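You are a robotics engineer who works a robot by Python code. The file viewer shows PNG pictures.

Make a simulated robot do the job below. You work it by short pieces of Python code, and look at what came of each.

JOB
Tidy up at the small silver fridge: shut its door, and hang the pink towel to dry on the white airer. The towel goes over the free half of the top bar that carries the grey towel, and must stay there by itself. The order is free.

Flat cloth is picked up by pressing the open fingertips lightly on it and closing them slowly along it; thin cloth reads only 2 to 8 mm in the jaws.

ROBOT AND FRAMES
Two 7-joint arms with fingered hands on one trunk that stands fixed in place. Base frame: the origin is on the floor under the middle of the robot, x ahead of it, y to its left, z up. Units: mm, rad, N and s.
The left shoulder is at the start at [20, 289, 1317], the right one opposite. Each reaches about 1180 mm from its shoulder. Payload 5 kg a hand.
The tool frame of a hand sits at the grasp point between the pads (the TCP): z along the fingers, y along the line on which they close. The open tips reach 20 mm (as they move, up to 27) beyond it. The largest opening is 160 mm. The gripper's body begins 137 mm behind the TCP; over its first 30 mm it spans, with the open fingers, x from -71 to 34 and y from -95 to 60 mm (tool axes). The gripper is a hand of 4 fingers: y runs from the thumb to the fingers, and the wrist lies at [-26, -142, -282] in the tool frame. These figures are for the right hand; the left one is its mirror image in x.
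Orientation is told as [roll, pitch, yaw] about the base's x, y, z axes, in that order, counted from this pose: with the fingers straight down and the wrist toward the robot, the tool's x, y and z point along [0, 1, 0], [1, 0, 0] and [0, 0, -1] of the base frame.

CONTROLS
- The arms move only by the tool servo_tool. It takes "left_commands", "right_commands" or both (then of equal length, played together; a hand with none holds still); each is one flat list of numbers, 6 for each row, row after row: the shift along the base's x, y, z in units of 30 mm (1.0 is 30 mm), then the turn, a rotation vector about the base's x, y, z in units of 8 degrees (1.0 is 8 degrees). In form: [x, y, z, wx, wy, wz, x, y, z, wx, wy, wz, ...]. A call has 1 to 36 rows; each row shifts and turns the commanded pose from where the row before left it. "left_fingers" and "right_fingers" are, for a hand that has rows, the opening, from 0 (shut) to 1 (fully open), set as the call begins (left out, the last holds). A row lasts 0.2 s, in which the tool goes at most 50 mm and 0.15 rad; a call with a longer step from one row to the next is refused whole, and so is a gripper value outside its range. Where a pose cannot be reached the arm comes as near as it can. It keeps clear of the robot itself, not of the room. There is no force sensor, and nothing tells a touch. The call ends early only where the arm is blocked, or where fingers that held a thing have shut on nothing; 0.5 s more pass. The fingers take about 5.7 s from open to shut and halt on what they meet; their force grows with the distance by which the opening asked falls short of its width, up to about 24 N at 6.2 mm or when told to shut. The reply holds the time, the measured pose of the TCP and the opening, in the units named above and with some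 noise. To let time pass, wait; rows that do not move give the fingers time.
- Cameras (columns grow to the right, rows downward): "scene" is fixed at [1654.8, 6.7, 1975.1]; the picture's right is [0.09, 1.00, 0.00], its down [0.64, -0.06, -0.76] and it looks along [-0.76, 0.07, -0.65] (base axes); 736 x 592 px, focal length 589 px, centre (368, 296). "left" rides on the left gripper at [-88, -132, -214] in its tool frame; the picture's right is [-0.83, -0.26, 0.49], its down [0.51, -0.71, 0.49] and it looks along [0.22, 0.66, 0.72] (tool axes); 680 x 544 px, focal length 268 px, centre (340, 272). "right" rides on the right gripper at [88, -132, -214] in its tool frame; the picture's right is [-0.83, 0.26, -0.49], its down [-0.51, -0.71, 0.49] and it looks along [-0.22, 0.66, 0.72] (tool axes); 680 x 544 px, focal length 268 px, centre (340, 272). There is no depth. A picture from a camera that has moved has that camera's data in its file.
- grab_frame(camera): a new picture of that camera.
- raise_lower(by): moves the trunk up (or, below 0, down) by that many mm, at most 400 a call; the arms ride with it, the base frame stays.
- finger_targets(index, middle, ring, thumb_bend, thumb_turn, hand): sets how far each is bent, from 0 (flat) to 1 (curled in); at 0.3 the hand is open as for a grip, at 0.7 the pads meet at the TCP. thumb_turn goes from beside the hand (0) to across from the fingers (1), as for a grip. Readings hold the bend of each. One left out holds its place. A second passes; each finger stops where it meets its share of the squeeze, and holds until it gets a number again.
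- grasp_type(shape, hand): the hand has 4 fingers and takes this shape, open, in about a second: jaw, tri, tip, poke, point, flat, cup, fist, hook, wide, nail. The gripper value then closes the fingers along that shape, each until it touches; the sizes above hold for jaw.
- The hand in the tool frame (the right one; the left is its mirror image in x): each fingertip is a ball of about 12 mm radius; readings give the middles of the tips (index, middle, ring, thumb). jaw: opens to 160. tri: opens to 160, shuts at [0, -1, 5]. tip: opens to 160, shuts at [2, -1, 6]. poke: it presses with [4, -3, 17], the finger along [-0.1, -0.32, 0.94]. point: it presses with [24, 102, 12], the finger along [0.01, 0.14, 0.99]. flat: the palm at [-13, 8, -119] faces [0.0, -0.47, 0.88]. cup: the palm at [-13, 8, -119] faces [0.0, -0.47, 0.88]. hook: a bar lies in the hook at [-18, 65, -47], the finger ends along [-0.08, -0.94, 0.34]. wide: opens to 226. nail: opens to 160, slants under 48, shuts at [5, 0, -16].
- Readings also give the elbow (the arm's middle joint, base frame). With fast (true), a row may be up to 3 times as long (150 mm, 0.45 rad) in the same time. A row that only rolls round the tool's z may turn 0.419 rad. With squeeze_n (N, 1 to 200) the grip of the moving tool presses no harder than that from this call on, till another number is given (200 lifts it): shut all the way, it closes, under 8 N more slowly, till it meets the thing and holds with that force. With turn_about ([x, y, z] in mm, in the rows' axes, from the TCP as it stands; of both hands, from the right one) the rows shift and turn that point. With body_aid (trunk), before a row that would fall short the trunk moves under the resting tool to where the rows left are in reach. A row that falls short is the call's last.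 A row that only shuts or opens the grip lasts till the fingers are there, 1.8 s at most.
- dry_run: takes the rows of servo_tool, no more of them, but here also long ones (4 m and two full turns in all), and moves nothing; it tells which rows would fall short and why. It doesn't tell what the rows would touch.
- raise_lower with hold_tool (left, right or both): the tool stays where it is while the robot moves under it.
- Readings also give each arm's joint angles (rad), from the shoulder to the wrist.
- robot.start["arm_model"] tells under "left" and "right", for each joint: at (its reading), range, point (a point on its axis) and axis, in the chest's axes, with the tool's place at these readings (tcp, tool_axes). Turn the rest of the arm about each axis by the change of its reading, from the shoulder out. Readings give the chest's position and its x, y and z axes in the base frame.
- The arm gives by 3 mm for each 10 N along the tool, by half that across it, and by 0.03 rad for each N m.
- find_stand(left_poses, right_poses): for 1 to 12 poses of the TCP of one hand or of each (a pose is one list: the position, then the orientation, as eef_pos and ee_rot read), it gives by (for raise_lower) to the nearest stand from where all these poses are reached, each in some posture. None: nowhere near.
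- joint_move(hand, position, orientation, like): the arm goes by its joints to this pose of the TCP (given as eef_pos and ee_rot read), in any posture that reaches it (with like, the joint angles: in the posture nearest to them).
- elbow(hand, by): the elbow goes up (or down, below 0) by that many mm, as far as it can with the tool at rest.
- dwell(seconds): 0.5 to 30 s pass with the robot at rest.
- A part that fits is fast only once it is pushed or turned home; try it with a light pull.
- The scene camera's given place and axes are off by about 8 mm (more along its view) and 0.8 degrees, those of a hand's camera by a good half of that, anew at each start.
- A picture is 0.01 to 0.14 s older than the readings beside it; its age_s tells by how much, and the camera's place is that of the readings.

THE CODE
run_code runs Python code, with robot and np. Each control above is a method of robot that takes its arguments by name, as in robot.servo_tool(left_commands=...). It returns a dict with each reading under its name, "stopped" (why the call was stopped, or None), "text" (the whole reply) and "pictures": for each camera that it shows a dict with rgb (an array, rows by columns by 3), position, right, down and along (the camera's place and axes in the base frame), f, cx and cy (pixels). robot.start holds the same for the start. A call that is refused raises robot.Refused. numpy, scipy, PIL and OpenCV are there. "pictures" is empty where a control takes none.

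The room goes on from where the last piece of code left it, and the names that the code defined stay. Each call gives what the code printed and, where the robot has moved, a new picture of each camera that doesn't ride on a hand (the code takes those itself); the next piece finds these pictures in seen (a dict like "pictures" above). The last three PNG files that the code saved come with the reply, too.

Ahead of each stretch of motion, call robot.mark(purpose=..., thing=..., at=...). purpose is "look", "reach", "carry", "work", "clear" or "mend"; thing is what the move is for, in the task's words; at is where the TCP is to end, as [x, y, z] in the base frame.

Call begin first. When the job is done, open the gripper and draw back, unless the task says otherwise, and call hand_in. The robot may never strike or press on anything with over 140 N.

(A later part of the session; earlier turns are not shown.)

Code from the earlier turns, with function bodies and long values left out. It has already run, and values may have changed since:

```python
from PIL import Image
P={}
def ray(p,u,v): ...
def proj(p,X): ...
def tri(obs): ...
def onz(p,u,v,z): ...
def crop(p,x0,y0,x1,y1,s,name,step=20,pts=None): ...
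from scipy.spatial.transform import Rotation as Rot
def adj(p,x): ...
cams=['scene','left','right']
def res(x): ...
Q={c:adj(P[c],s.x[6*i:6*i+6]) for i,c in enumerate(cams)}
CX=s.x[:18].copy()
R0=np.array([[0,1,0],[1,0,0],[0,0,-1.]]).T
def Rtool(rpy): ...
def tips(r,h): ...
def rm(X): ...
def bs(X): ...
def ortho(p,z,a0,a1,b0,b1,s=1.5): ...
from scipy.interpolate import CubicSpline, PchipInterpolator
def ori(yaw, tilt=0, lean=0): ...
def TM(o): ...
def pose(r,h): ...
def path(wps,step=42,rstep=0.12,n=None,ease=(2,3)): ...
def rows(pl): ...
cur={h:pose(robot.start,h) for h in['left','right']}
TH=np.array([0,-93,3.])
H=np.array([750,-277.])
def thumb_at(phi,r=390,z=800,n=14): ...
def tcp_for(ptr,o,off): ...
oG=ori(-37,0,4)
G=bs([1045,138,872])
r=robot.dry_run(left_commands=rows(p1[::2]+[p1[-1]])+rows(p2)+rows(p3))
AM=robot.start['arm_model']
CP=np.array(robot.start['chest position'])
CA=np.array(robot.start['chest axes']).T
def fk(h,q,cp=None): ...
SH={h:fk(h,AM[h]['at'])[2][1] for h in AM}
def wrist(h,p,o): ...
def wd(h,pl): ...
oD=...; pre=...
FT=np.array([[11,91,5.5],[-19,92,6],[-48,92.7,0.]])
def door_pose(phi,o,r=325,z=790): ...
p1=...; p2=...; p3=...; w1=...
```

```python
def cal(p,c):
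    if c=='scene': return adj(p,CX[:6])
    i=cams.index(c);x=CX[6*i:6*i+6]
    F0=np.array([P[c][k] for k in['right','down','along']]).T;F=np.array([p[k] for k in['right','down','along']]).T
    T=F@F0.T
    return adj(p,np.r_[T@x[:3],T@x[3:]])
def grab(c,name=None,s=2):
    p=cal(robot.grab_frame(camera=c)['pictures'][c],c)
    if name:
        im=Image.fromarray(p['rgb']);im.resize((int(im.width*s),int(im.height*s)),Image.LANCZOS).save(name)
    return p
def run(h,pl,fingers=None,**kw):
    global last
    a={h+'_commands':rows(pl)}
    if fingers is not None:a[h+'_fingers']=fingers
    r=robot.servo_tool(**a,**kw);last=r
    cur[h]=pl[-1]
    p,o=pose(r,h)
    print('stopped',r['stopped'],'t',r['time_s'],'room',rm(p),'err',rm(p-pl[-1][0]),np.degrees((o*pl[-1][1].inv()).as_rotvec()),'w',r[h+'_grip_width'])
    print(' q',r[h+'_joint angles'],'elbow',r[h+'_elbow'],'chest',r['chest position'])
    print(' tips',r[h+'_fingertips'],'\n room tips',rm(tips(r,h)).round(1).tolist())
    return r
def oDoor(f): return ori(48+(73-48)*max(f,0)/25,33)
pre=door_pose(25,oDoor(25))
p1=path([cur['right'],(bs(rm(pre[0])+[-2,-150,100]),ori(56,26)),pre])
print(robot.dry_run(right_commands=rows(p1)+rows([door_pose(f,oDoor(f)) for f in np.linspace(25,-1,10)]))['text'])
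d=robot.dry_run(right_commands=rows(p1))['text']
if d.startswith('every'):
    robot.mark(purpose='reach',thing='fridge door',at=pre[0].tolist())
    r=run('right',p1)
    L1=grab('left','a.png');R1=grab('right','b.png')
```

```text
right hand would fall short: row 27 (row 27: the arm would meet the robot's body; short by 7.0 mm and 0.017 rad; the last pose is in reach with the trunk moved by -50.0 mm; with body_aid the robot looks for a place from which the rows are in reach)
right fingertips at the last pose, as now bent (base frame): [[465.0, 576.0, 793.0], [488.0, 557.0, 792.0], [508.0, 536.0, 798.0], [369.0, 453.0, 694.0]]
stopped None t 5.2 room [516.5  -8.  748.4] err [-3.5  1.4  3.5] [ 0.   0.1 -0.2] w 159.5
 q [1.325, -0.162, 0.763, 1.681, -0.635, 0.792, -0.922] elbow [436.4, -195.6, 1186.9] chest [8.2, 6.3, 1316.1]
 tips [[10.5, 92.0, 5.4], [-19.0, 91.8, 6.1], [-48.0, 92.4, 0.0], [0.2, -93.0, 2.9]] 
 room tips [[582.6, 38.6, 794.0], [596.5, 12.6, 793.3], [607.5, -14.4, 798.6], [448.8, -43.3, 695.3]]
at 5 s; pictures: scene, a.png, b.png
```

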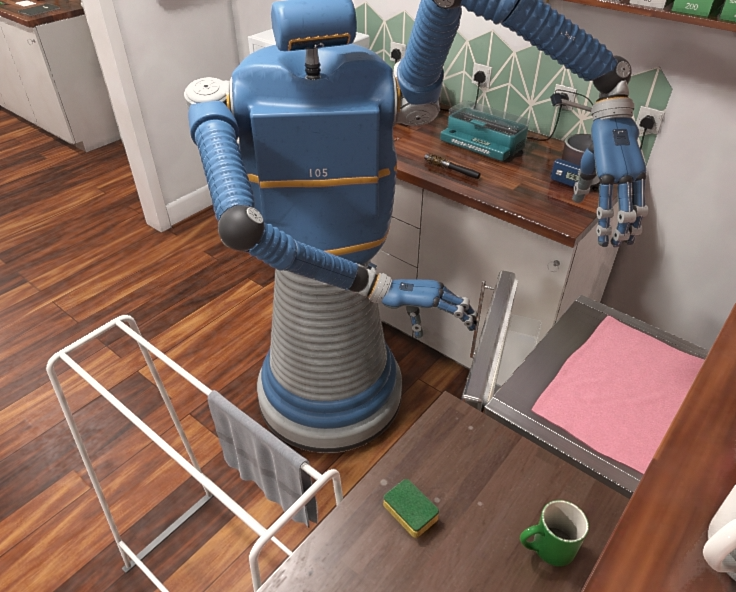

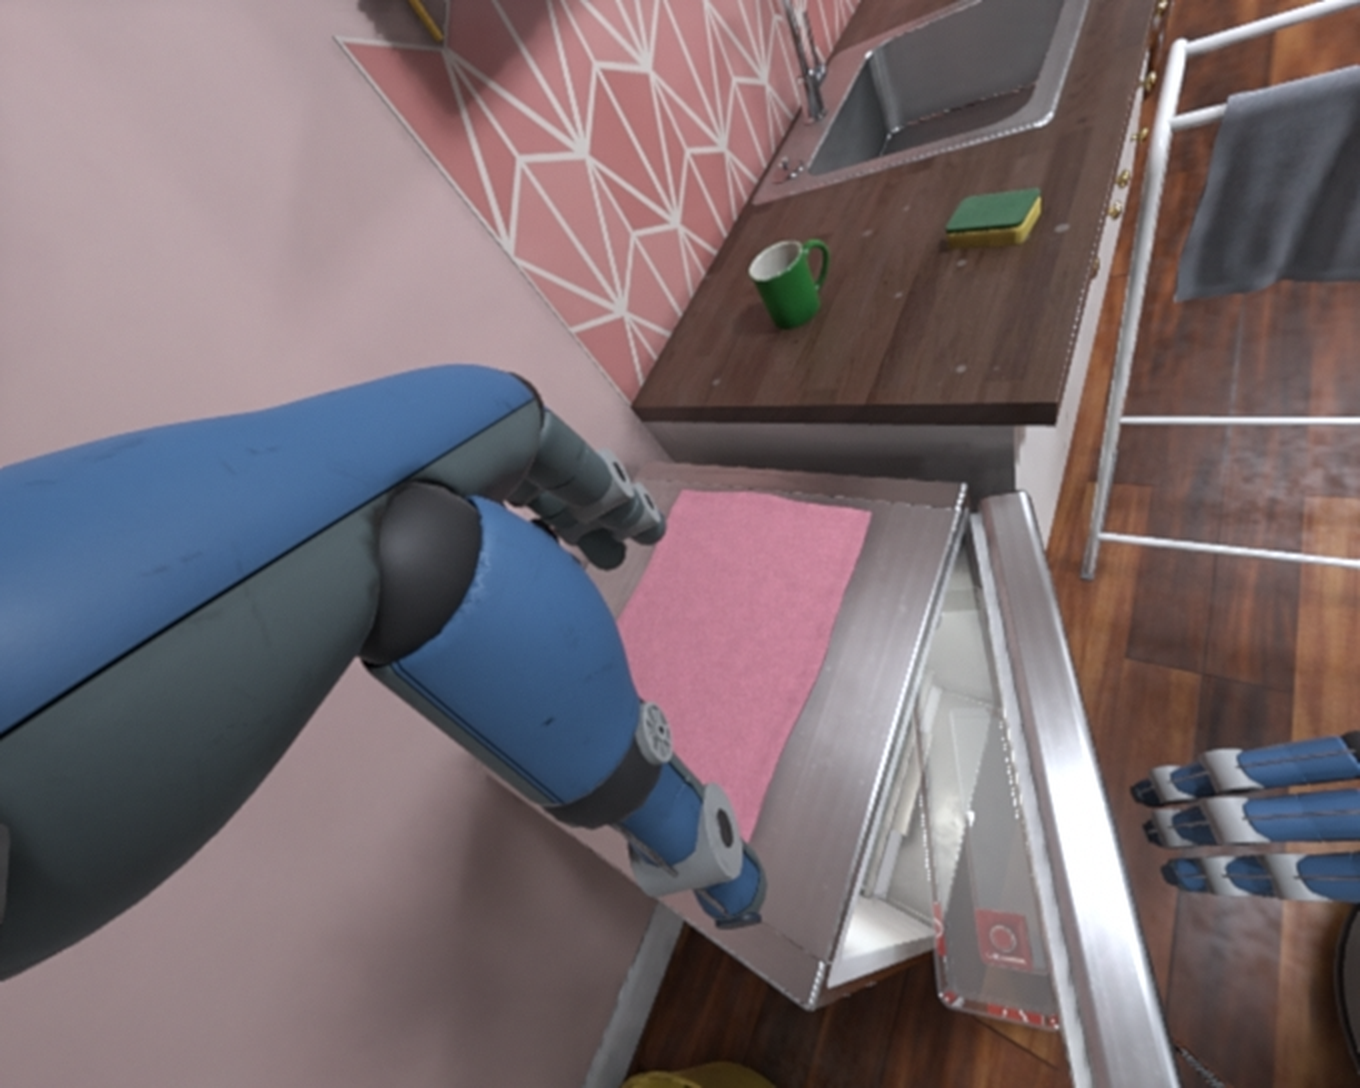

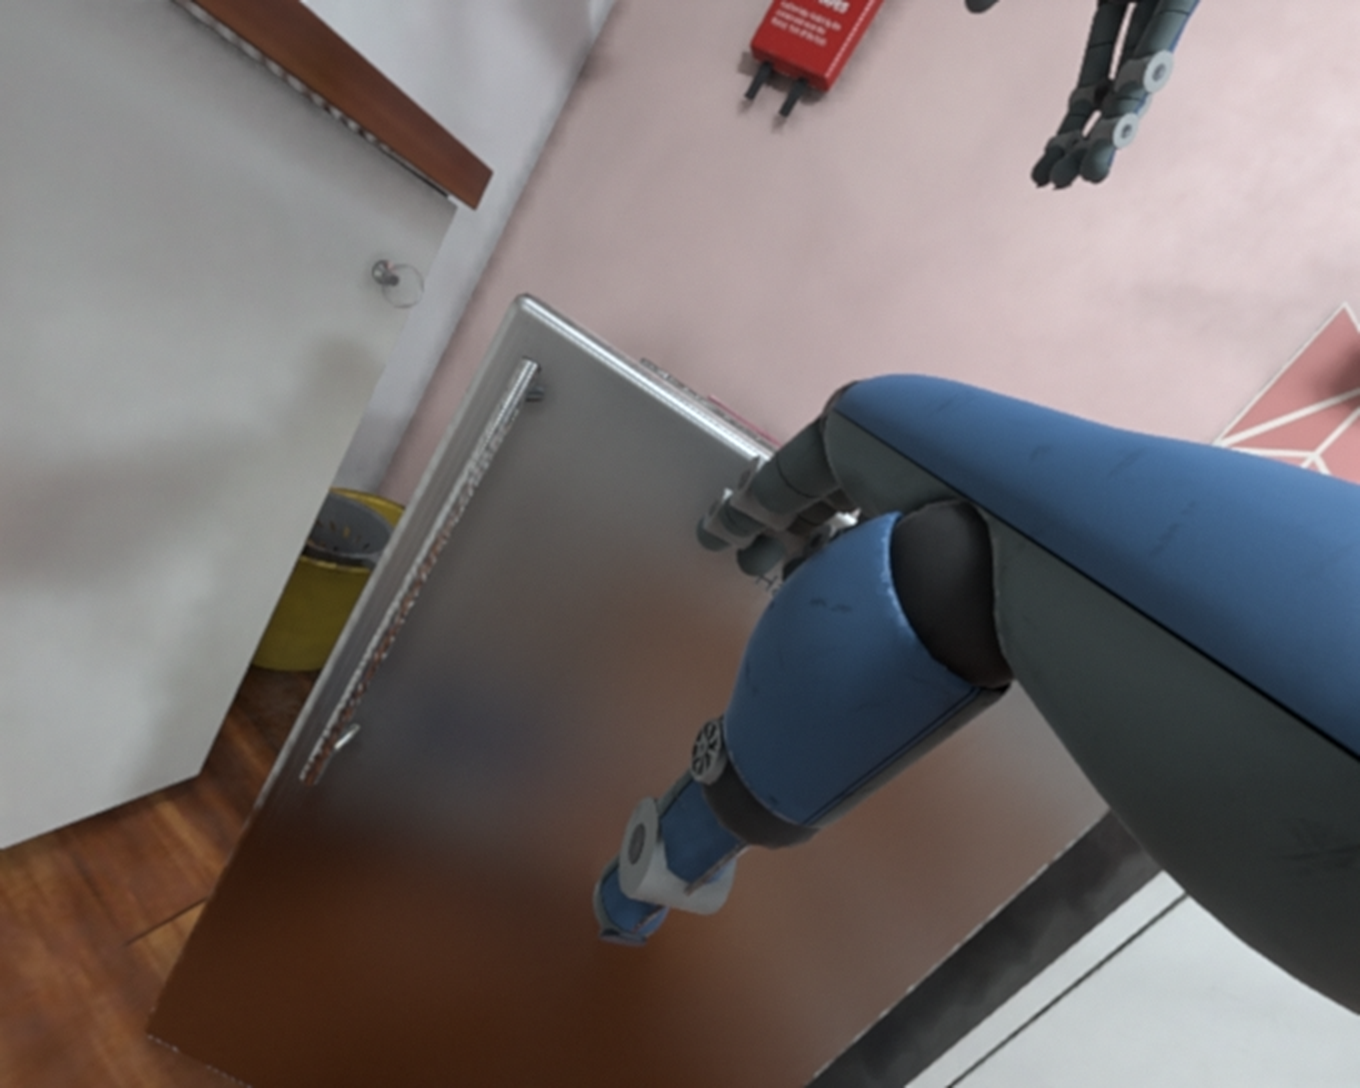

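```python
cur['right']=pose(robot.grab_frame(camera='scene'),'right') if 'right_eef_pos' in robot.grab_frame(camera='scene') else pose(last,'right')
print(rm(cur['right'][0]))
for ye,te in[(48,33),(52,33),(55,33),(50,28),(52,30)]:
    def oDoor(f): 
        k=max(f,0)/25;return ori(ye+(73-ye)*k,te+(33-te)*k)
    pl=[cur['right']]+[door_pose(f,oDoor(f),z=793) for f in [23.8,22.2,20.5,18.5,16,13,10,7.2,4.8,2.8,1.3,.3,-.3,-1.5]]
    print(ye,te,robot.dry_run(right_commands=rows(pl))['text'])
X,e=tri([(Q['scene'],500.5,271),(R1,261,148)]);print(rm(X),e)
crop(L1,520,340,680,480,7,'a.png',pts=tips(last,'right'))
crop(R1,460,0,640,120,7,'b.png',pts=tips(last,'left'))
ortho(L1,843,500,900,-320,300,2).save('c.png')
```

```text
[516.5  -8.  748.4]
48 33 right hand would fall short: row 13, 14 (row 13: the arm would meet the robot's body; short by 4.0 mm and 0.0 rad; the last pose is in reach with the trunk moved by -50.0 mm; with body_aid the robot looks for a place from which the rows are in reach)
right fingertips at the last pose, as now bent (base frame): [[471.0, 581.0, 793.0], [493.0, 561.0, 792.0], [513.0, 540.0, 798.0], [375.0, 457.0, 694.0]]
52 33 every row is in reach
right fingertips at the last pose, as now bent (base frame): [[468.0, 578.0, 793.0], [492.0, 560.0, 792.0], [513.0, 540.0, 798.0], [381.0, 447.0, 694.0]]
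55 33 every row is in reach
right fingertips at the last pose, as now bent (base frame): [[466.0, 575.0, 793.0], [491.0, 559.0, 792.0], [513.0, 540.0, 798.0], [386.0, 441.0, 694.0]]
50 28 every row is in reach
right fingertips at the last pose, as now bent (base frame): [[469.0, 579.0, 793.0], [492.0, 560.0, 792.0], [513.0, 540.0, 798.0], [372.0, 446.0, 708.0]]
52 30 every row is in reach
right fingertips at the last pose, as now bent (base frame): [[468.0, 577.0, 793.0], [492.0, 559.0, 792.0], [513.0, 540.0, 798.0], [378.0, 443.0, 702.0]]
[560.3 219.8 841.9] [array([-0. ,  0.5]), array([-0.3, -1.6])]
at 5 s; pictures: scene, a.png, b.png, c.png
```

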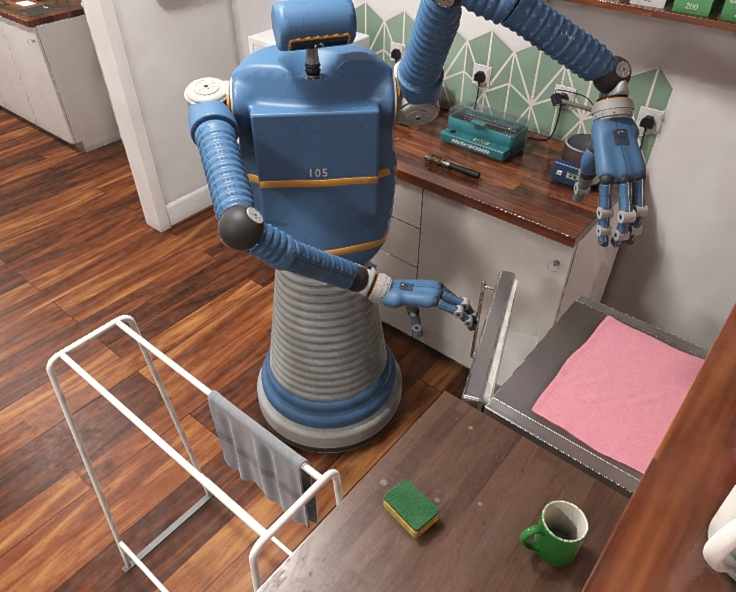

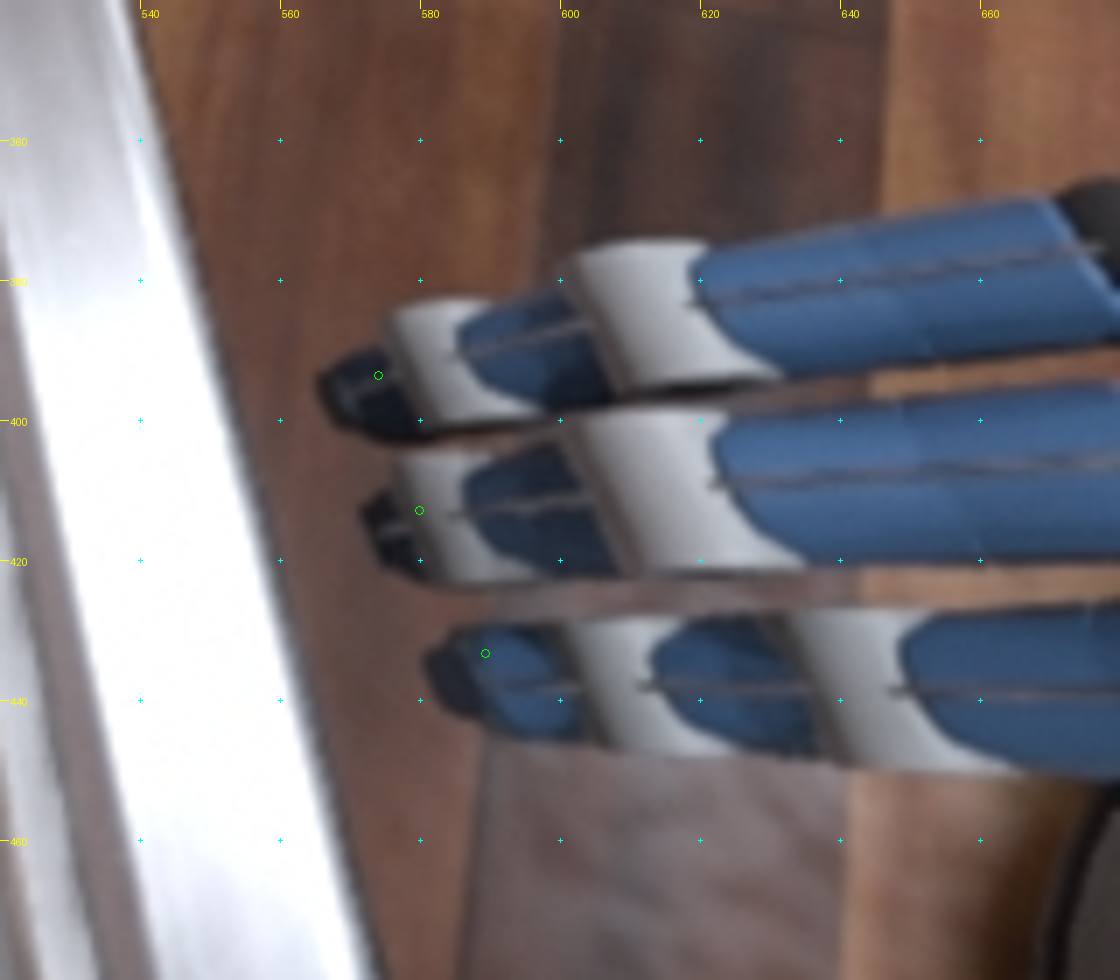

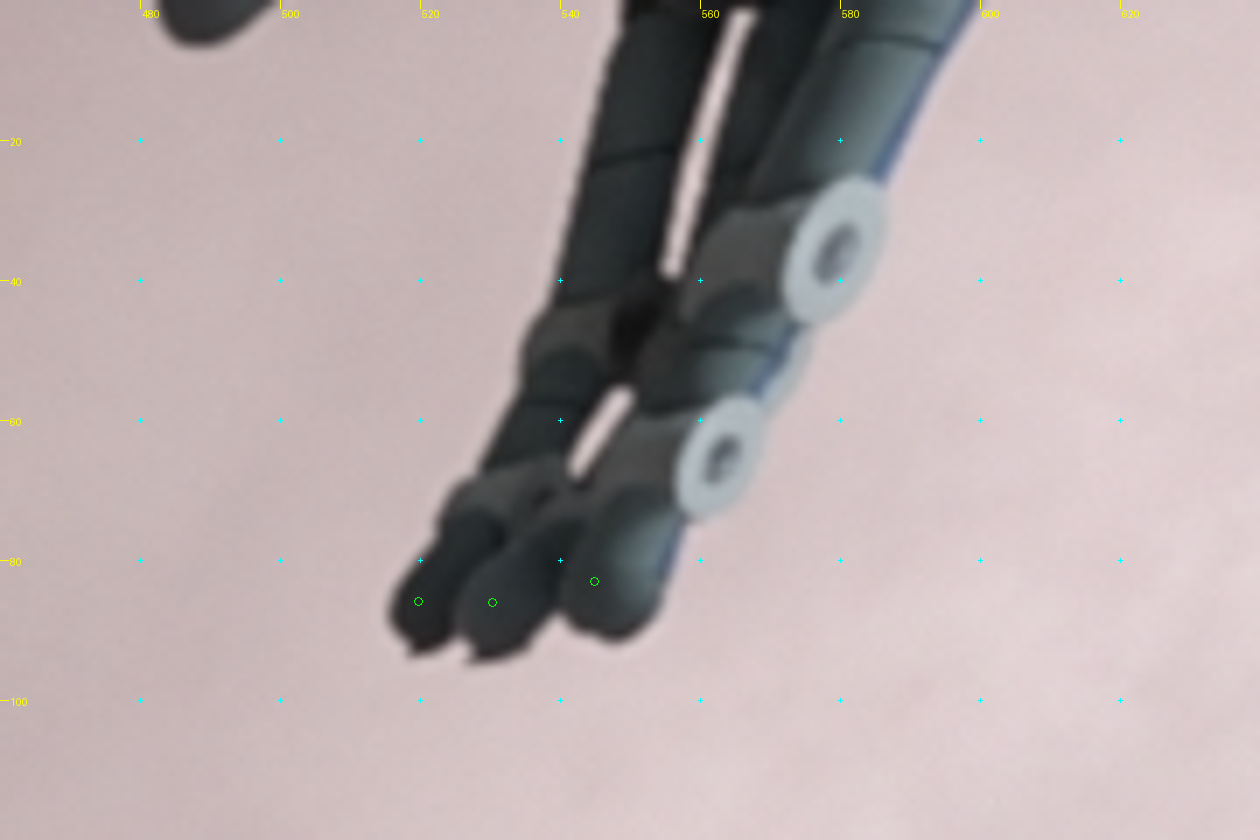

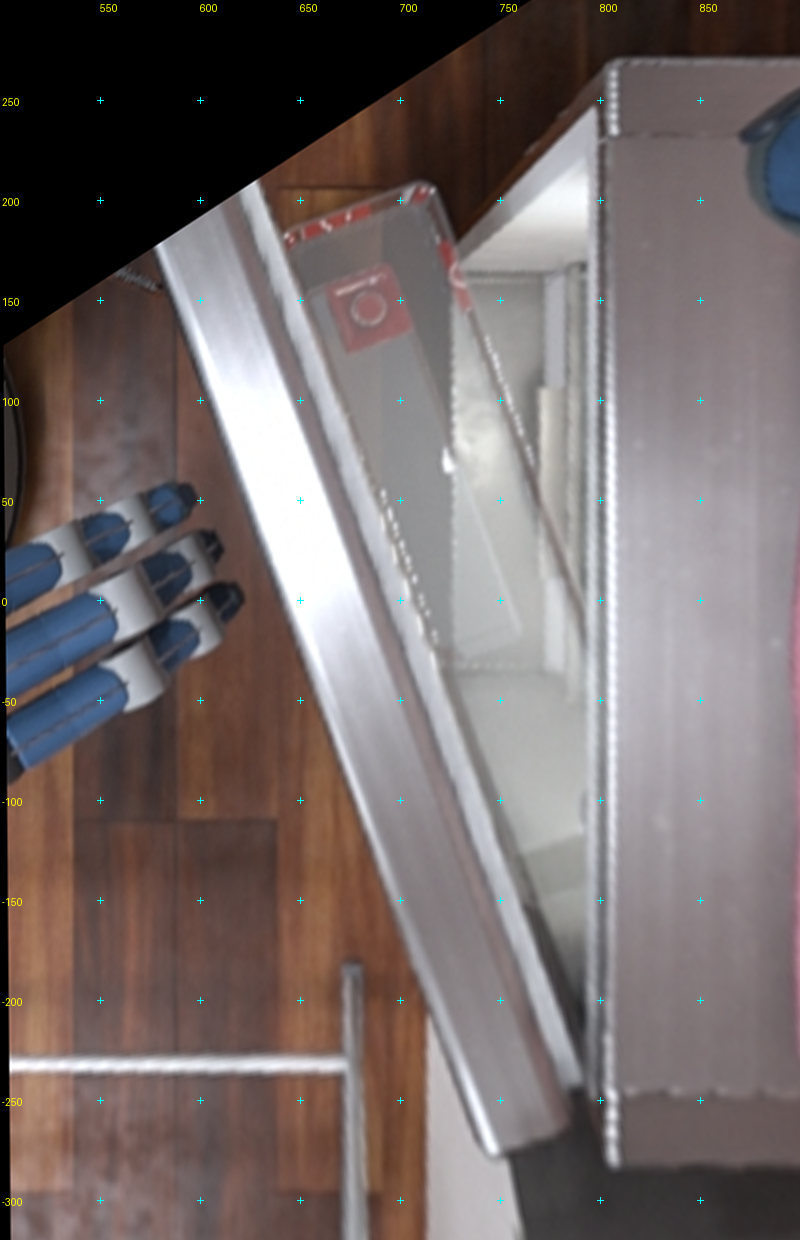

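```python
ye,te=52,32
pl=[cur['right']]+[door_pose(f,oDoor(f),z=793) for f in [24,22.4,20.6,18.5,16,13.2,10.4,7.8,5.5,3.6,2.1,1.0,.3,0]]
robot.mark(purpose='work',thing='fridge door',at=pl[-1][0].tolist())
r=run('right',pl)
L2=grab('left','a.png');S2=grab('scene')
ortho(L2,843,600,900,-320,300,2.2).save('b.png')
crop(S2,430,250,640,430,6,'c.png')
```

```text
stopped None t 8.7 room [648.   57.8 748.9] err [-4.1  0.9 -0.4] [ 1.  -0.7 -0.6] w 157.7
 q [0.925, -0.333, 1.133, 1.286, -0.372, 0.895, -1.426] elbow [340.6, -112.4, 1058.5] chest [6.1, 4.4, 1316.2]
 tips [[11.0, 90.2, 6.3], [-18.4, 88.9, 8.3], [-47.8, 88.5, 2.0], [0.2, -93.0, 2.9]] 
 room tips [[725.2, 77.5, 793.1], [728.5, 48.3, 790.7], [728.0, 18.6, 795.7], [572.2, 49.6, 695.5]]
at 9 s; pictures: scene, a.png, b.png, c.png
```

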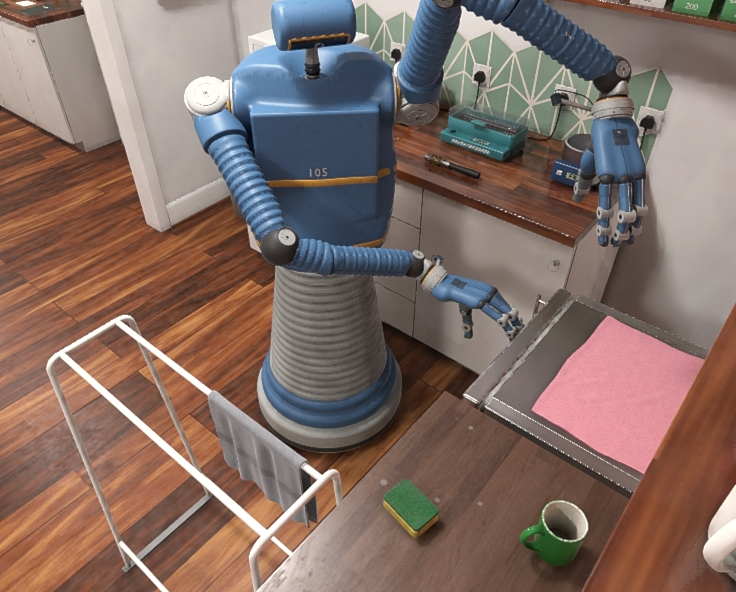

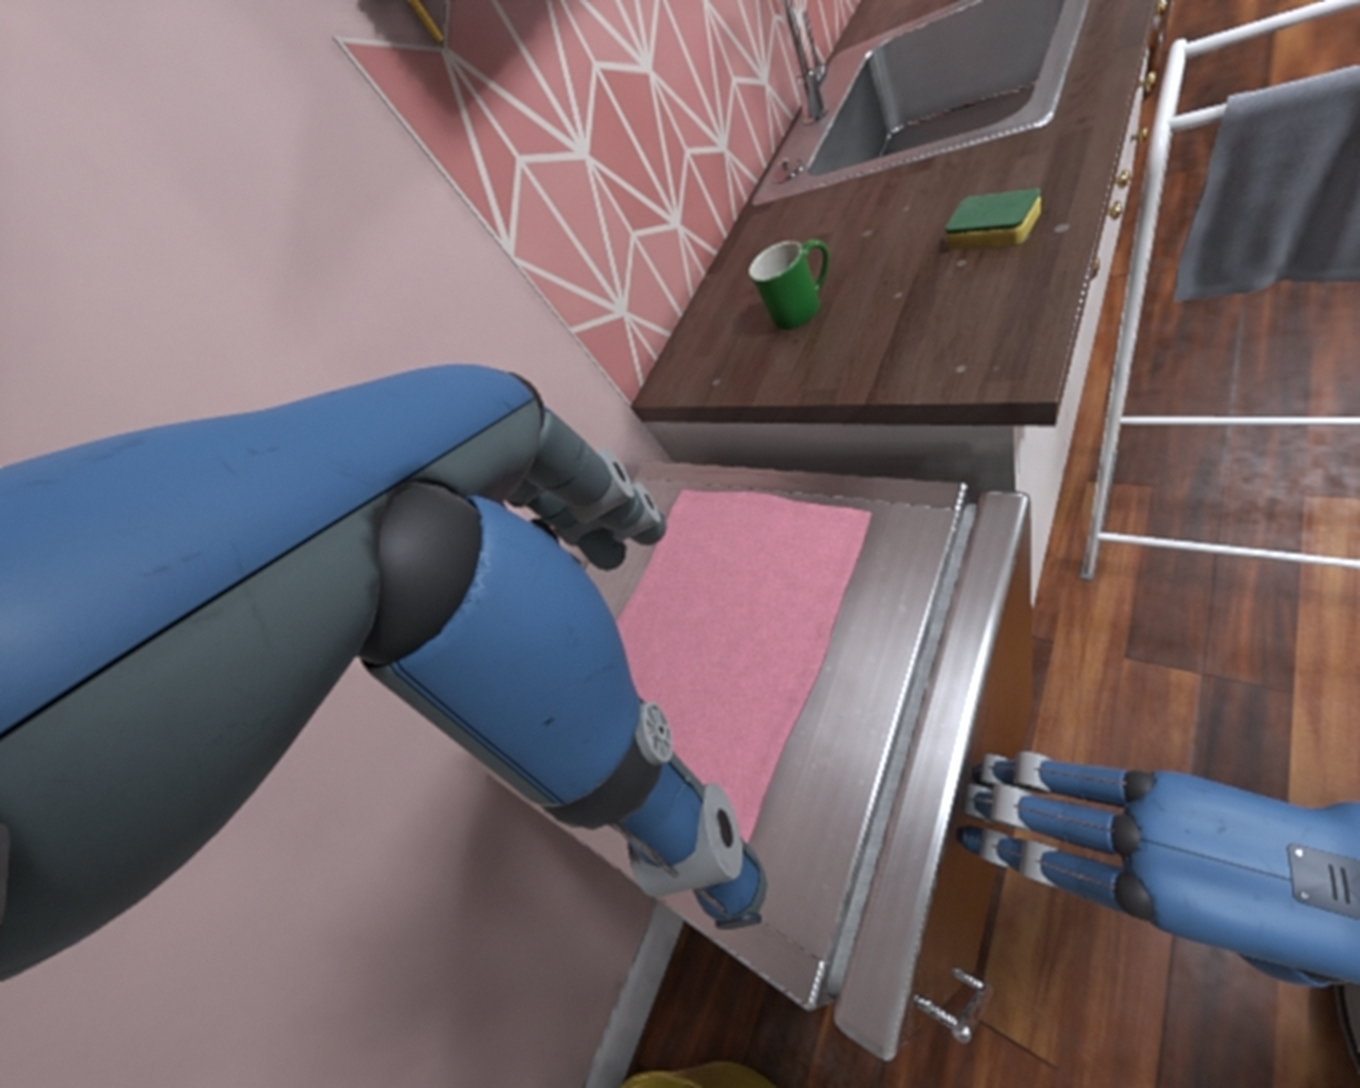

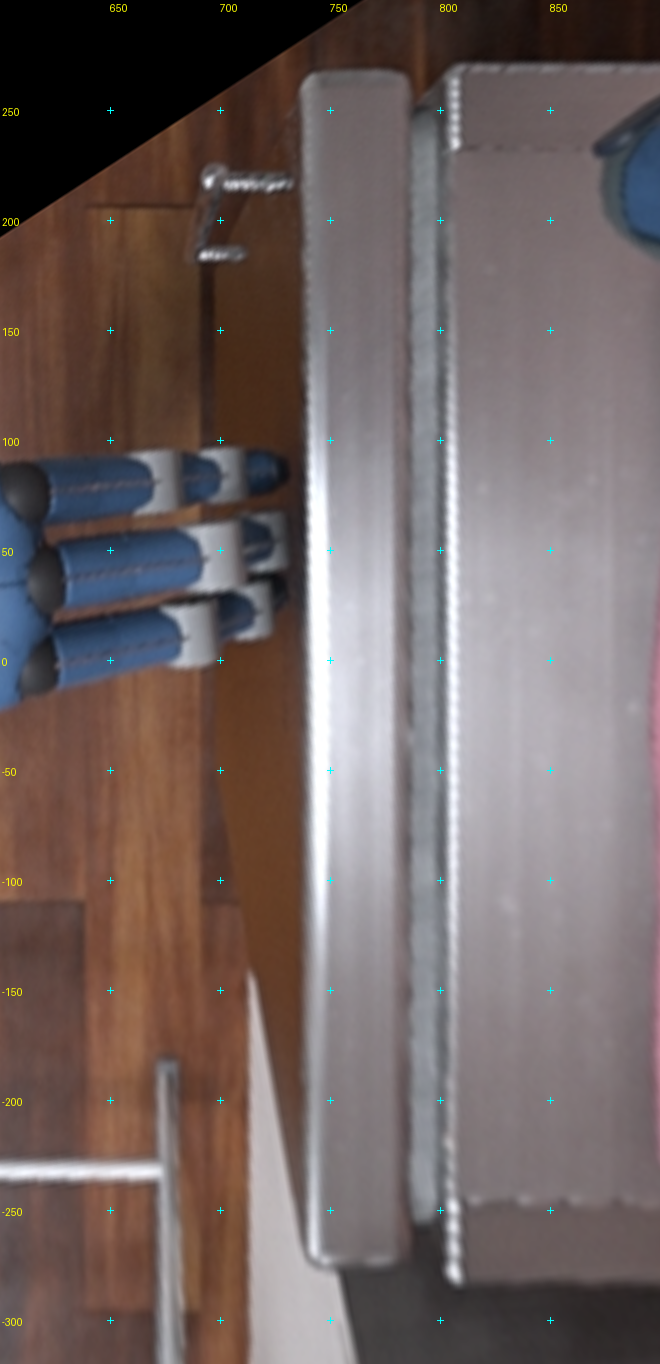

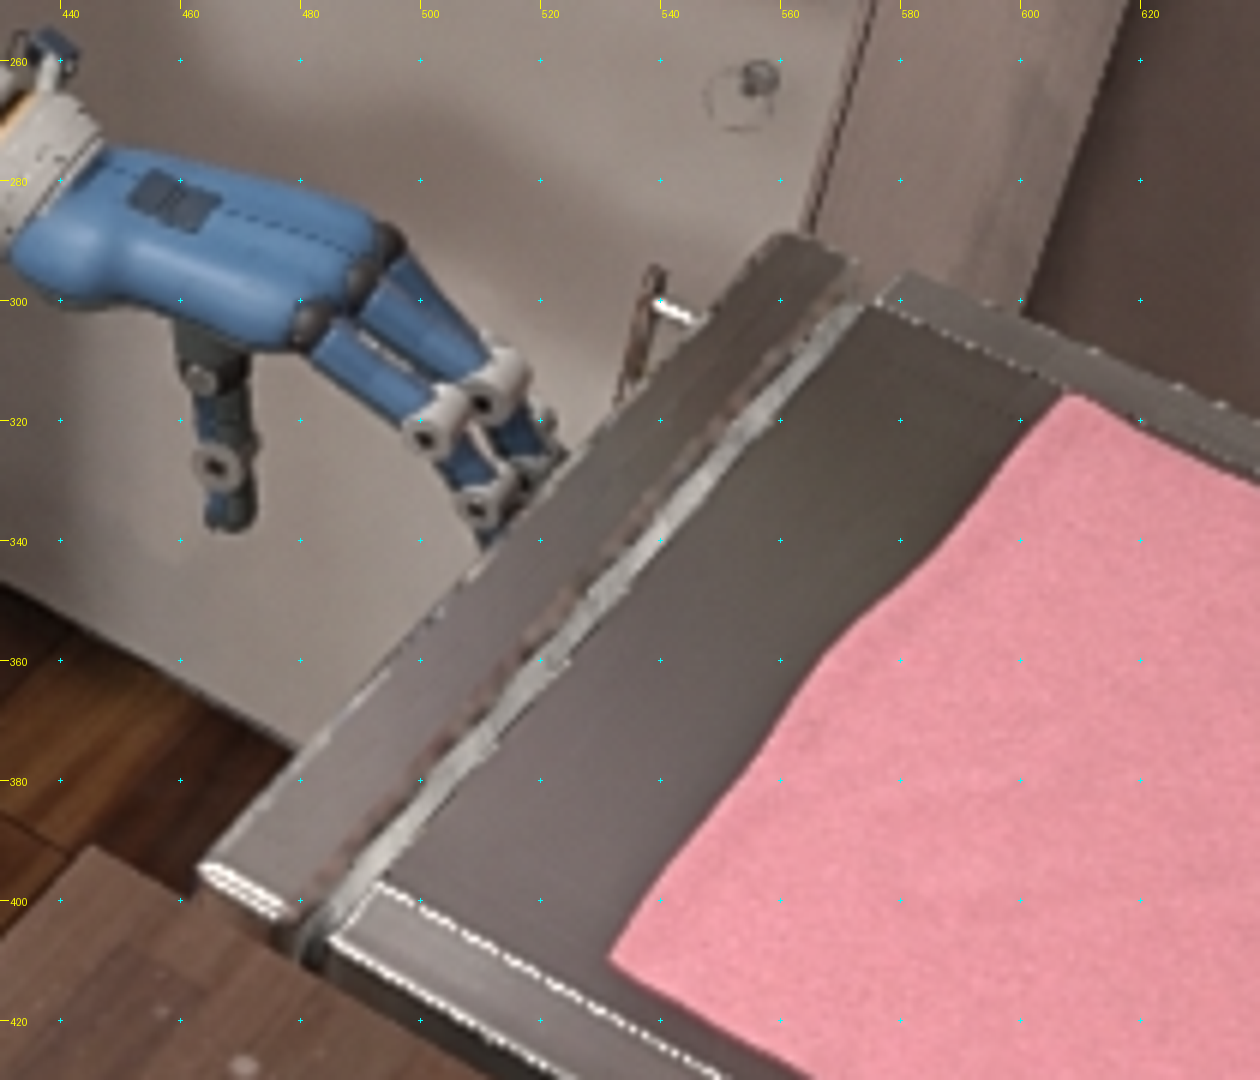

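```python
def campose(h,p,o):
    T=TM(o);s=1 if h=='right' else -1
    return dict(position=p+T@[88*s,-132,-214],right=T@[-.83,.26*s,-.49*s],down=T@[-.51*s,-.71,.49],along=T@[-.22*s,.66,.72],f=268.1,cx=340,cy=272)
print(robot.dry_run(right_commands=[0]*6)['text'],tips(last,'right'))
cur['right']=pose(last,'right')
for pk,yaw,tilt in[([380,-760,1100.],30,10),([380,-760,1100.],15,10),([380,-760,1100.],0,10),([360,-740,1060.],20,0)]:
    pk=np.array(pk)
    p3=path([cur['right'],(bs([600,-5,800]),ori(50,28)),(np.array([640,50,1000.]),ori(30+yaw*.3,18)),(np.array([610,-400,1090.]),ori(8+yaw*.6,tilt+2)),(pk,ori(yaw,tilt))],step=47)
    print(len(p3),rm(pk),wd('right',p3).min(),robot.dry_run(right_commands=rows(p3))['text'])
    c=campose('right',*p3[-1]);print([proj(c,bs(x)).round() for x in[[155,-726,952],[155,-800,1250],[155,-726,730],[155,-600,900],[0,-726,952]]])
```

```text
every row is in reach
right fingertips at the last pose, as now bent (base frame): [[462.0, 571.0, 792.0], [486.0, 554.0, 791.0], [506.0, 532.0, 795.0], [374.0, 441.0, 696.0]] [[458.  567.6 793.1]
 [481.  549.2 790.7]
 [501.6 527.9 795.7]
 [369.5 439.7 695.5]]
35 [-268.7 -806.1 1100. ] 473.0 right hand would fall short: row 25, 26, 27, 28, 29, 30, 31, 32, 33, 34 (row 25: joint 7 at its end (1 is at the shoulder); short by 40.0 mm and 0.0 rad; another posture of the arm reaches the last pose; with body_aid the robot looks for a place from which the rows are in reach)
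right fingertips at the last pose, as now bent (base frame): [[457.0, -702.0, 1108.0], [473.0, -727.0, 1106.0], [485.0, -754.0, 1112.0], [306.0, -804.0, 1082.0]]
[array([268., 189.]), array([372.,  72.]), array([238., 253.]), array([204., 181.]), array([256., 231.])]
35 [-268.7 -806.1 1100. ] 452.0 right hand would fall short: row 27, 28, 29, 30, 31, 32, 33 (row 27: joint 7 at its end (1 is at the shoulder); short by 15.0 mm and 0.017 rad; another posture of the arm reaches the last pose; with body_aid the robot looks for a place from which the rows are in reach)
right fingertips at the last pose, as now bent (base frame): [[469.0, -722.0, 1108.0], [477.0, -751.0, 1106.0], [483.0, -780.0, 1112.0], [297.0, -782.0, 1082.0]]
[array([214., 173.]), array([316.,  28.]), array([192., 246.]), array([134., 173.]), array([215., 227.])]
35 [-268.7 -806.1 1100. ] 429.0 right hand would fall short: row 30, 31, 32, 33, 34 (row 30: joint 7 at its end (1 is at the shoulder); short by 11.0 mm and 0.0 rad; another posture of the arm reaches the last pose; with body_aid the robot looks for a place from which the rows are in reach)
right fingertips at the last pose, as now bent (base frame): [[475.0, -745.0, 1108.0], [476.0, -775.0, 1106.0], [473.0, -804.0, 1112.0], [293.0, -759.0, 1082.0]]
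[array([147., 164.]), array([243., -27.]), array([137., 249.]), array([ 41., 175.]), array([166., 230.])]
35 [-268.7 -777.8 1060. ] 491.0 right hand would fall short: row 27, 28, 29, 30, 31, 32, 33 (row 27: joint 7 at its end (1 is at the shoulder); short by 39.0 mm and 0.017 rad; another posture of the arm reaches the last pose; with body_aid the robot looks for a place from which the rows are in reach)
right fingertips at the last pose, as now bent (base frame): [[446.0, -695.0, 1053.0], [456.0, -723.0, 1050.0], [465.0, -751.0, 1056.0], [278.0, -770.0, 1058.0]]
[array([267., 138.]), array([391., -34.]), array([241., 212.]), array([192., 135.]), array([265., 194.])]
at 9 s; pictures: scene
```

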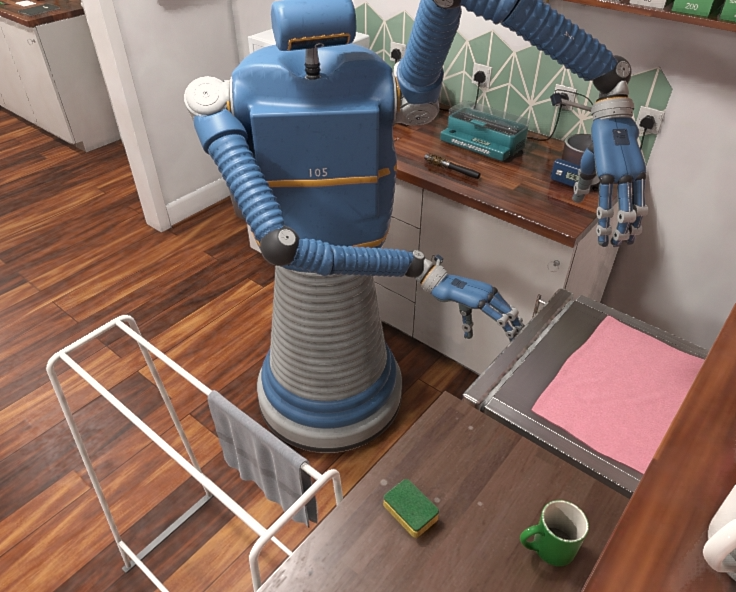

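```python
for pk,yaw,tilt in[([420,-770,1100.],10,32),([420,-770,1100.],-10,32),([420,-770,1100.],10,45),([420,-770,1100.],-10,10),([420,-770,1100.],-20,20),([420,-770,1100.],-5,0)]:
    pk=np.array(pk)
    p3=path([cur['right'],(bs([600,-5,800]),ori(48,32+(tilt-32)*.1)),(np.array([660,50,1000.]),ori(30+yaw*.3,32+(tilt-32)*.5)),(np.array([650,-400,1090.]),ori(8+yaw*.6,32+(tilt-32)*.9)),(pk,ori(yaw,tilt))],step=48)
    print(yaw,tilt,len(p3),rm(pk),wd('right',p3).min(),robot.dry_run(right_commands=rows(p3))['text'])
    c=campose('right',*p3[-1]);print(rm(c['position']),[proj(c,bs(x)).round() for x in[[155,-726,952],[155,-800,1250],[155,-726,730],[155,-600,900],[0,-726,952]]])
```

```text
10 32 35 [-247.5 -841.5 1100. ] 429.0 every row is in reach
right fingertips at the last pose, as now bent (base frame): [[502.0, -741.0, 1142.0], [508.0, -771.0, 1140.0], [509.0, -800.0, 1144.0], [347.0, -782.0, 1049.0]]
[-381.6 -640.1 1211.5] [array([137., 225.]), array([253.,  92.]), array([ 97., 319.]), array([ 23., 225.]), array([139., 276.])]
-10 32 35 [-247.5 -841.5 1100. ] 391.0 every row is in reach
right fingertips at the last pose, as now bent (base frame): [[506.0, -769.0, 1142.0], [502.0, -799.0, 1140.0], [493.0, -827.0, 1144.0], [347.0, -755.0, 1049.0]]
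[-304.7 -606.4 1211.5] [array([ 14., 213.]), array([164.,  19.]), array([-21., 340.]), array([-214.,  232.]), array([ 53., 291.])]
10 45 35 [-247.5 -841.5 1100. ] 421.0 every row is in reach
right fingertips at the last pose, as now bent (base frame): [[490.0, -743.0, 1159.0], [497.0, -773.0, 1158.0], [497.0, -802.0, 1161.0], [361.0, -780.0, 1033.0]]
[-397.4 -629.  1158. ] [array([109., 257.]), array([238., 134.]), array([ 46., 367.]), array([-24., 255.]), array([113., 303.])]
-10 10 35 [-247.5 -841.5 1100. ] 452.0 right hand would fall short: row 34 (row 34: joint 7 at its end (1 is at the shoulder); short by 11.0 mm and 0.0 rad; another posture of the arm reaches the last pose; with body_aid the robot looks for a place from which the rows are in reach)
right fingertips at the last pose, as now bent (base frame): [[516.0, -771.0, 1109.0], [511.0, -801.0, 1106.0], [504.0, -829.0, 1112.0], [334.0, -753.0, 1082.0]]
[-271.3 -654.1 1287.8] [array([ 62., 170.]), array([146., -94.]), array([ 72., 269.]), array([-91., 199.]), array([101., 255.])]
-20 20 35 [-247.5 -841.5 1100. ] 404.0 every row is in reach
right fingertips at the last pose, as now bent (base frame): [[511.0, -786.0, 1124.0], [502.0, -814.0, 1122.0], [489.0, -841.0, 1127.0], [342.0, -739.0, 1067.0]]
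[-251.1 -625.5 1255.9] [array([-42., 196.]), array([  74., -100.]), array([-28., 322.]), array([-310.,  250.]), array([ 33., 293.])]
-5 0 35 [-247.5 -841.5 1100. ] 499.0 right hand would fall short: row 32, 33, 34 (row 32: joint 7 at its end (1 is at the shoulder); short by 32.0 mm and 0.0 rad; another posture of the arm reaches the last pose; with body_aid the robot looks for a place from which the rows are in reach)
right fingertips at the last pose, as now bent (base frame): [[516.0, -763.0, 1093.0], [514.0, -793.0, 1091.0], [510.0, -822.0, 1096.0], [332.0, -761.0, 1099.0]]
[-264.9 -683.8 1314. ] [array([107., 145.]), array([ 172., -138.]), array([122., 234.]), array([-12., 169.]), array([136., 230.])]
at 9 s; pictures: scene
```

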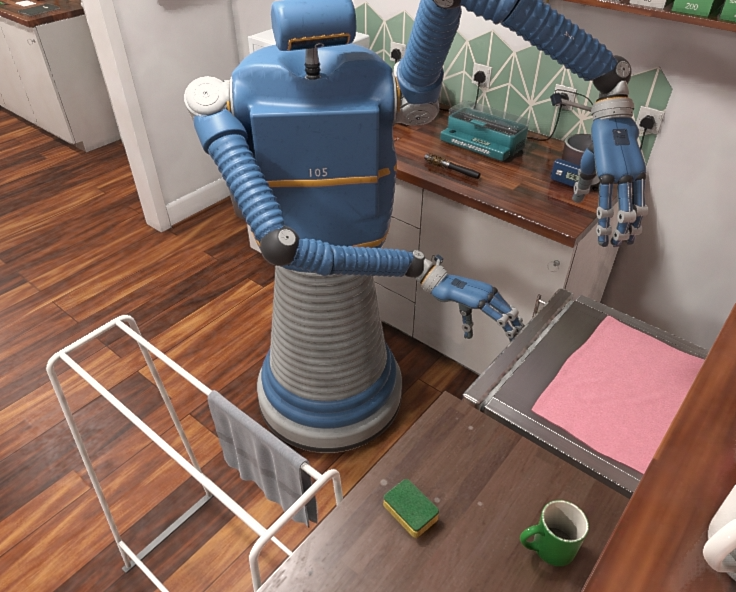

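```python
ok=None
for pk,yaw,tilt in[([430,-750,1100.],25,35),([430,-750,1100.],20,35),([430,-750,1100.],15,33),([420,-770,1100.],10,32)]:
    pk=np.array(pk)
    p3=path([cur['right'],(bs([600,-15,795]),ori(49,32)),(np.array([650,50,1000.]),ori(30+yaw*.3,32+(tilt-32)*.5)),(np.array([640,-390,1095.]),ori(10+yaw*.7,32+(tilt-32)*.9)),(pk,ori(yaw,tilt))],step=48)
    t=robot.dry_run(right_commands=rows(p3))['text']
    th=np.array([rm(p+TM(o)@TH) for p,o in p3]);ft=np.array([rm(p+TM(o)@FT[0]) for p,o in p3])
    print(yaw,tilt,len(p3),t,th[th[:,1]<-580][:,2].min(),ft[:,0].max())
    if t.startswith('every'): ok=p3;break
print(np.c_[th,ft][::3])
if ok is not None and th[th[:,1]<-580][:,2].min()>1005:
    robot.mark(purpose='clear',thing='fridge door',at=ok[-1][0].tolist())
    r=run('right',ok)
    L3=grab('left');R3=grab('right','a.png');S3=grab('scene')
    ortho(L3,843,600,900,-320,300,2.2).save('b.png')
```

```text
25 35 34 right hand would fall short: row 24 (row 24: joint 7 at its end (1 is at the shoulder); short by 35.0 mm and 0.0 rad; another posture of the arm reaches the last pose; with body_aid the robot looks for a place from which the rows are in reach)
right fingertips at the last pose, as now bent (base frame): [[500.0, -703.0, 1146.0], [514.0, -730.0, 1144.0], [522.0, -758.0, 1148.0], [366.0, -780.0, 1045.0]] 1009.3377900680141 725.4206365395769
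20 35 34 every row is in reach
right fingertips at the last pose, as now bent (base frame): [[504.0, -709.0, 1146.0], [515.0, -737.0, 1144.0], [521.0, -766.0, 1148.0], [364.0, -774.0, 1045.0]] 1009.3381715843861 725.4206365395769
[[ 572.3   49.4  695.4  725.4   77.5  794.2]
 [ 524.3  -17.4  741.3  680.5    4.8  836.7]
 [ 488.  -132.3  808.4  644.9 -120.3  904.4]
 [ 465.  -251.8  872.5  621.5 -250.3  969.9]
 [ 435.6 -372.7  929.9  590.8 -382.2 1028.9]
 [ 374.7 -486.3  974.4  527.9 -507.3 1074.7]
 [ 284.2 -583.6 1009.3  434.8 -615.2 1110.8]
 [ 175.5 -665.4 1033.6  323.3 -706.1 1135.9]
 [  49.5 -725.2 1040.9  195.1 -772.  1143.8]
 [ -84.2 -769.3 1043.1   59.7 -820.5 1146.3]
 [-223.  -796.8 1044.1  -80.2 -850.6 1147.5]
 [-293.8 -802.9 1044.2 -151.2 -857.3 1147.7]]
stopped None t 20.7 room [-221.5 -837.6 1101.9] err [ 4.7 -3.2  1.9] [-0.6  1.1  0.8] w 151.0
 q [0.374, 2.189, 1.868, 1.751, 0.826, -0.909, -2.32] elbow [-54.6, -673.9, 1535.8] chest [4.5, -2.8, 1316.1]
 tips [[11.4, 90.7, 4.6], [-20.3, 92.2, 5.4], [-47.4, 92.7, -0.7], [0.2, -93.0, 2.9]] 
 room tips [[-145.7, -859.0, 1148.5], [-157.2, -888.6, 1148.8], [-171.0, -912.1, 1154.2], [-290.5, -806.5, 1047.7]]
at 21 s; pictures: scene, a.png, b.png
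```

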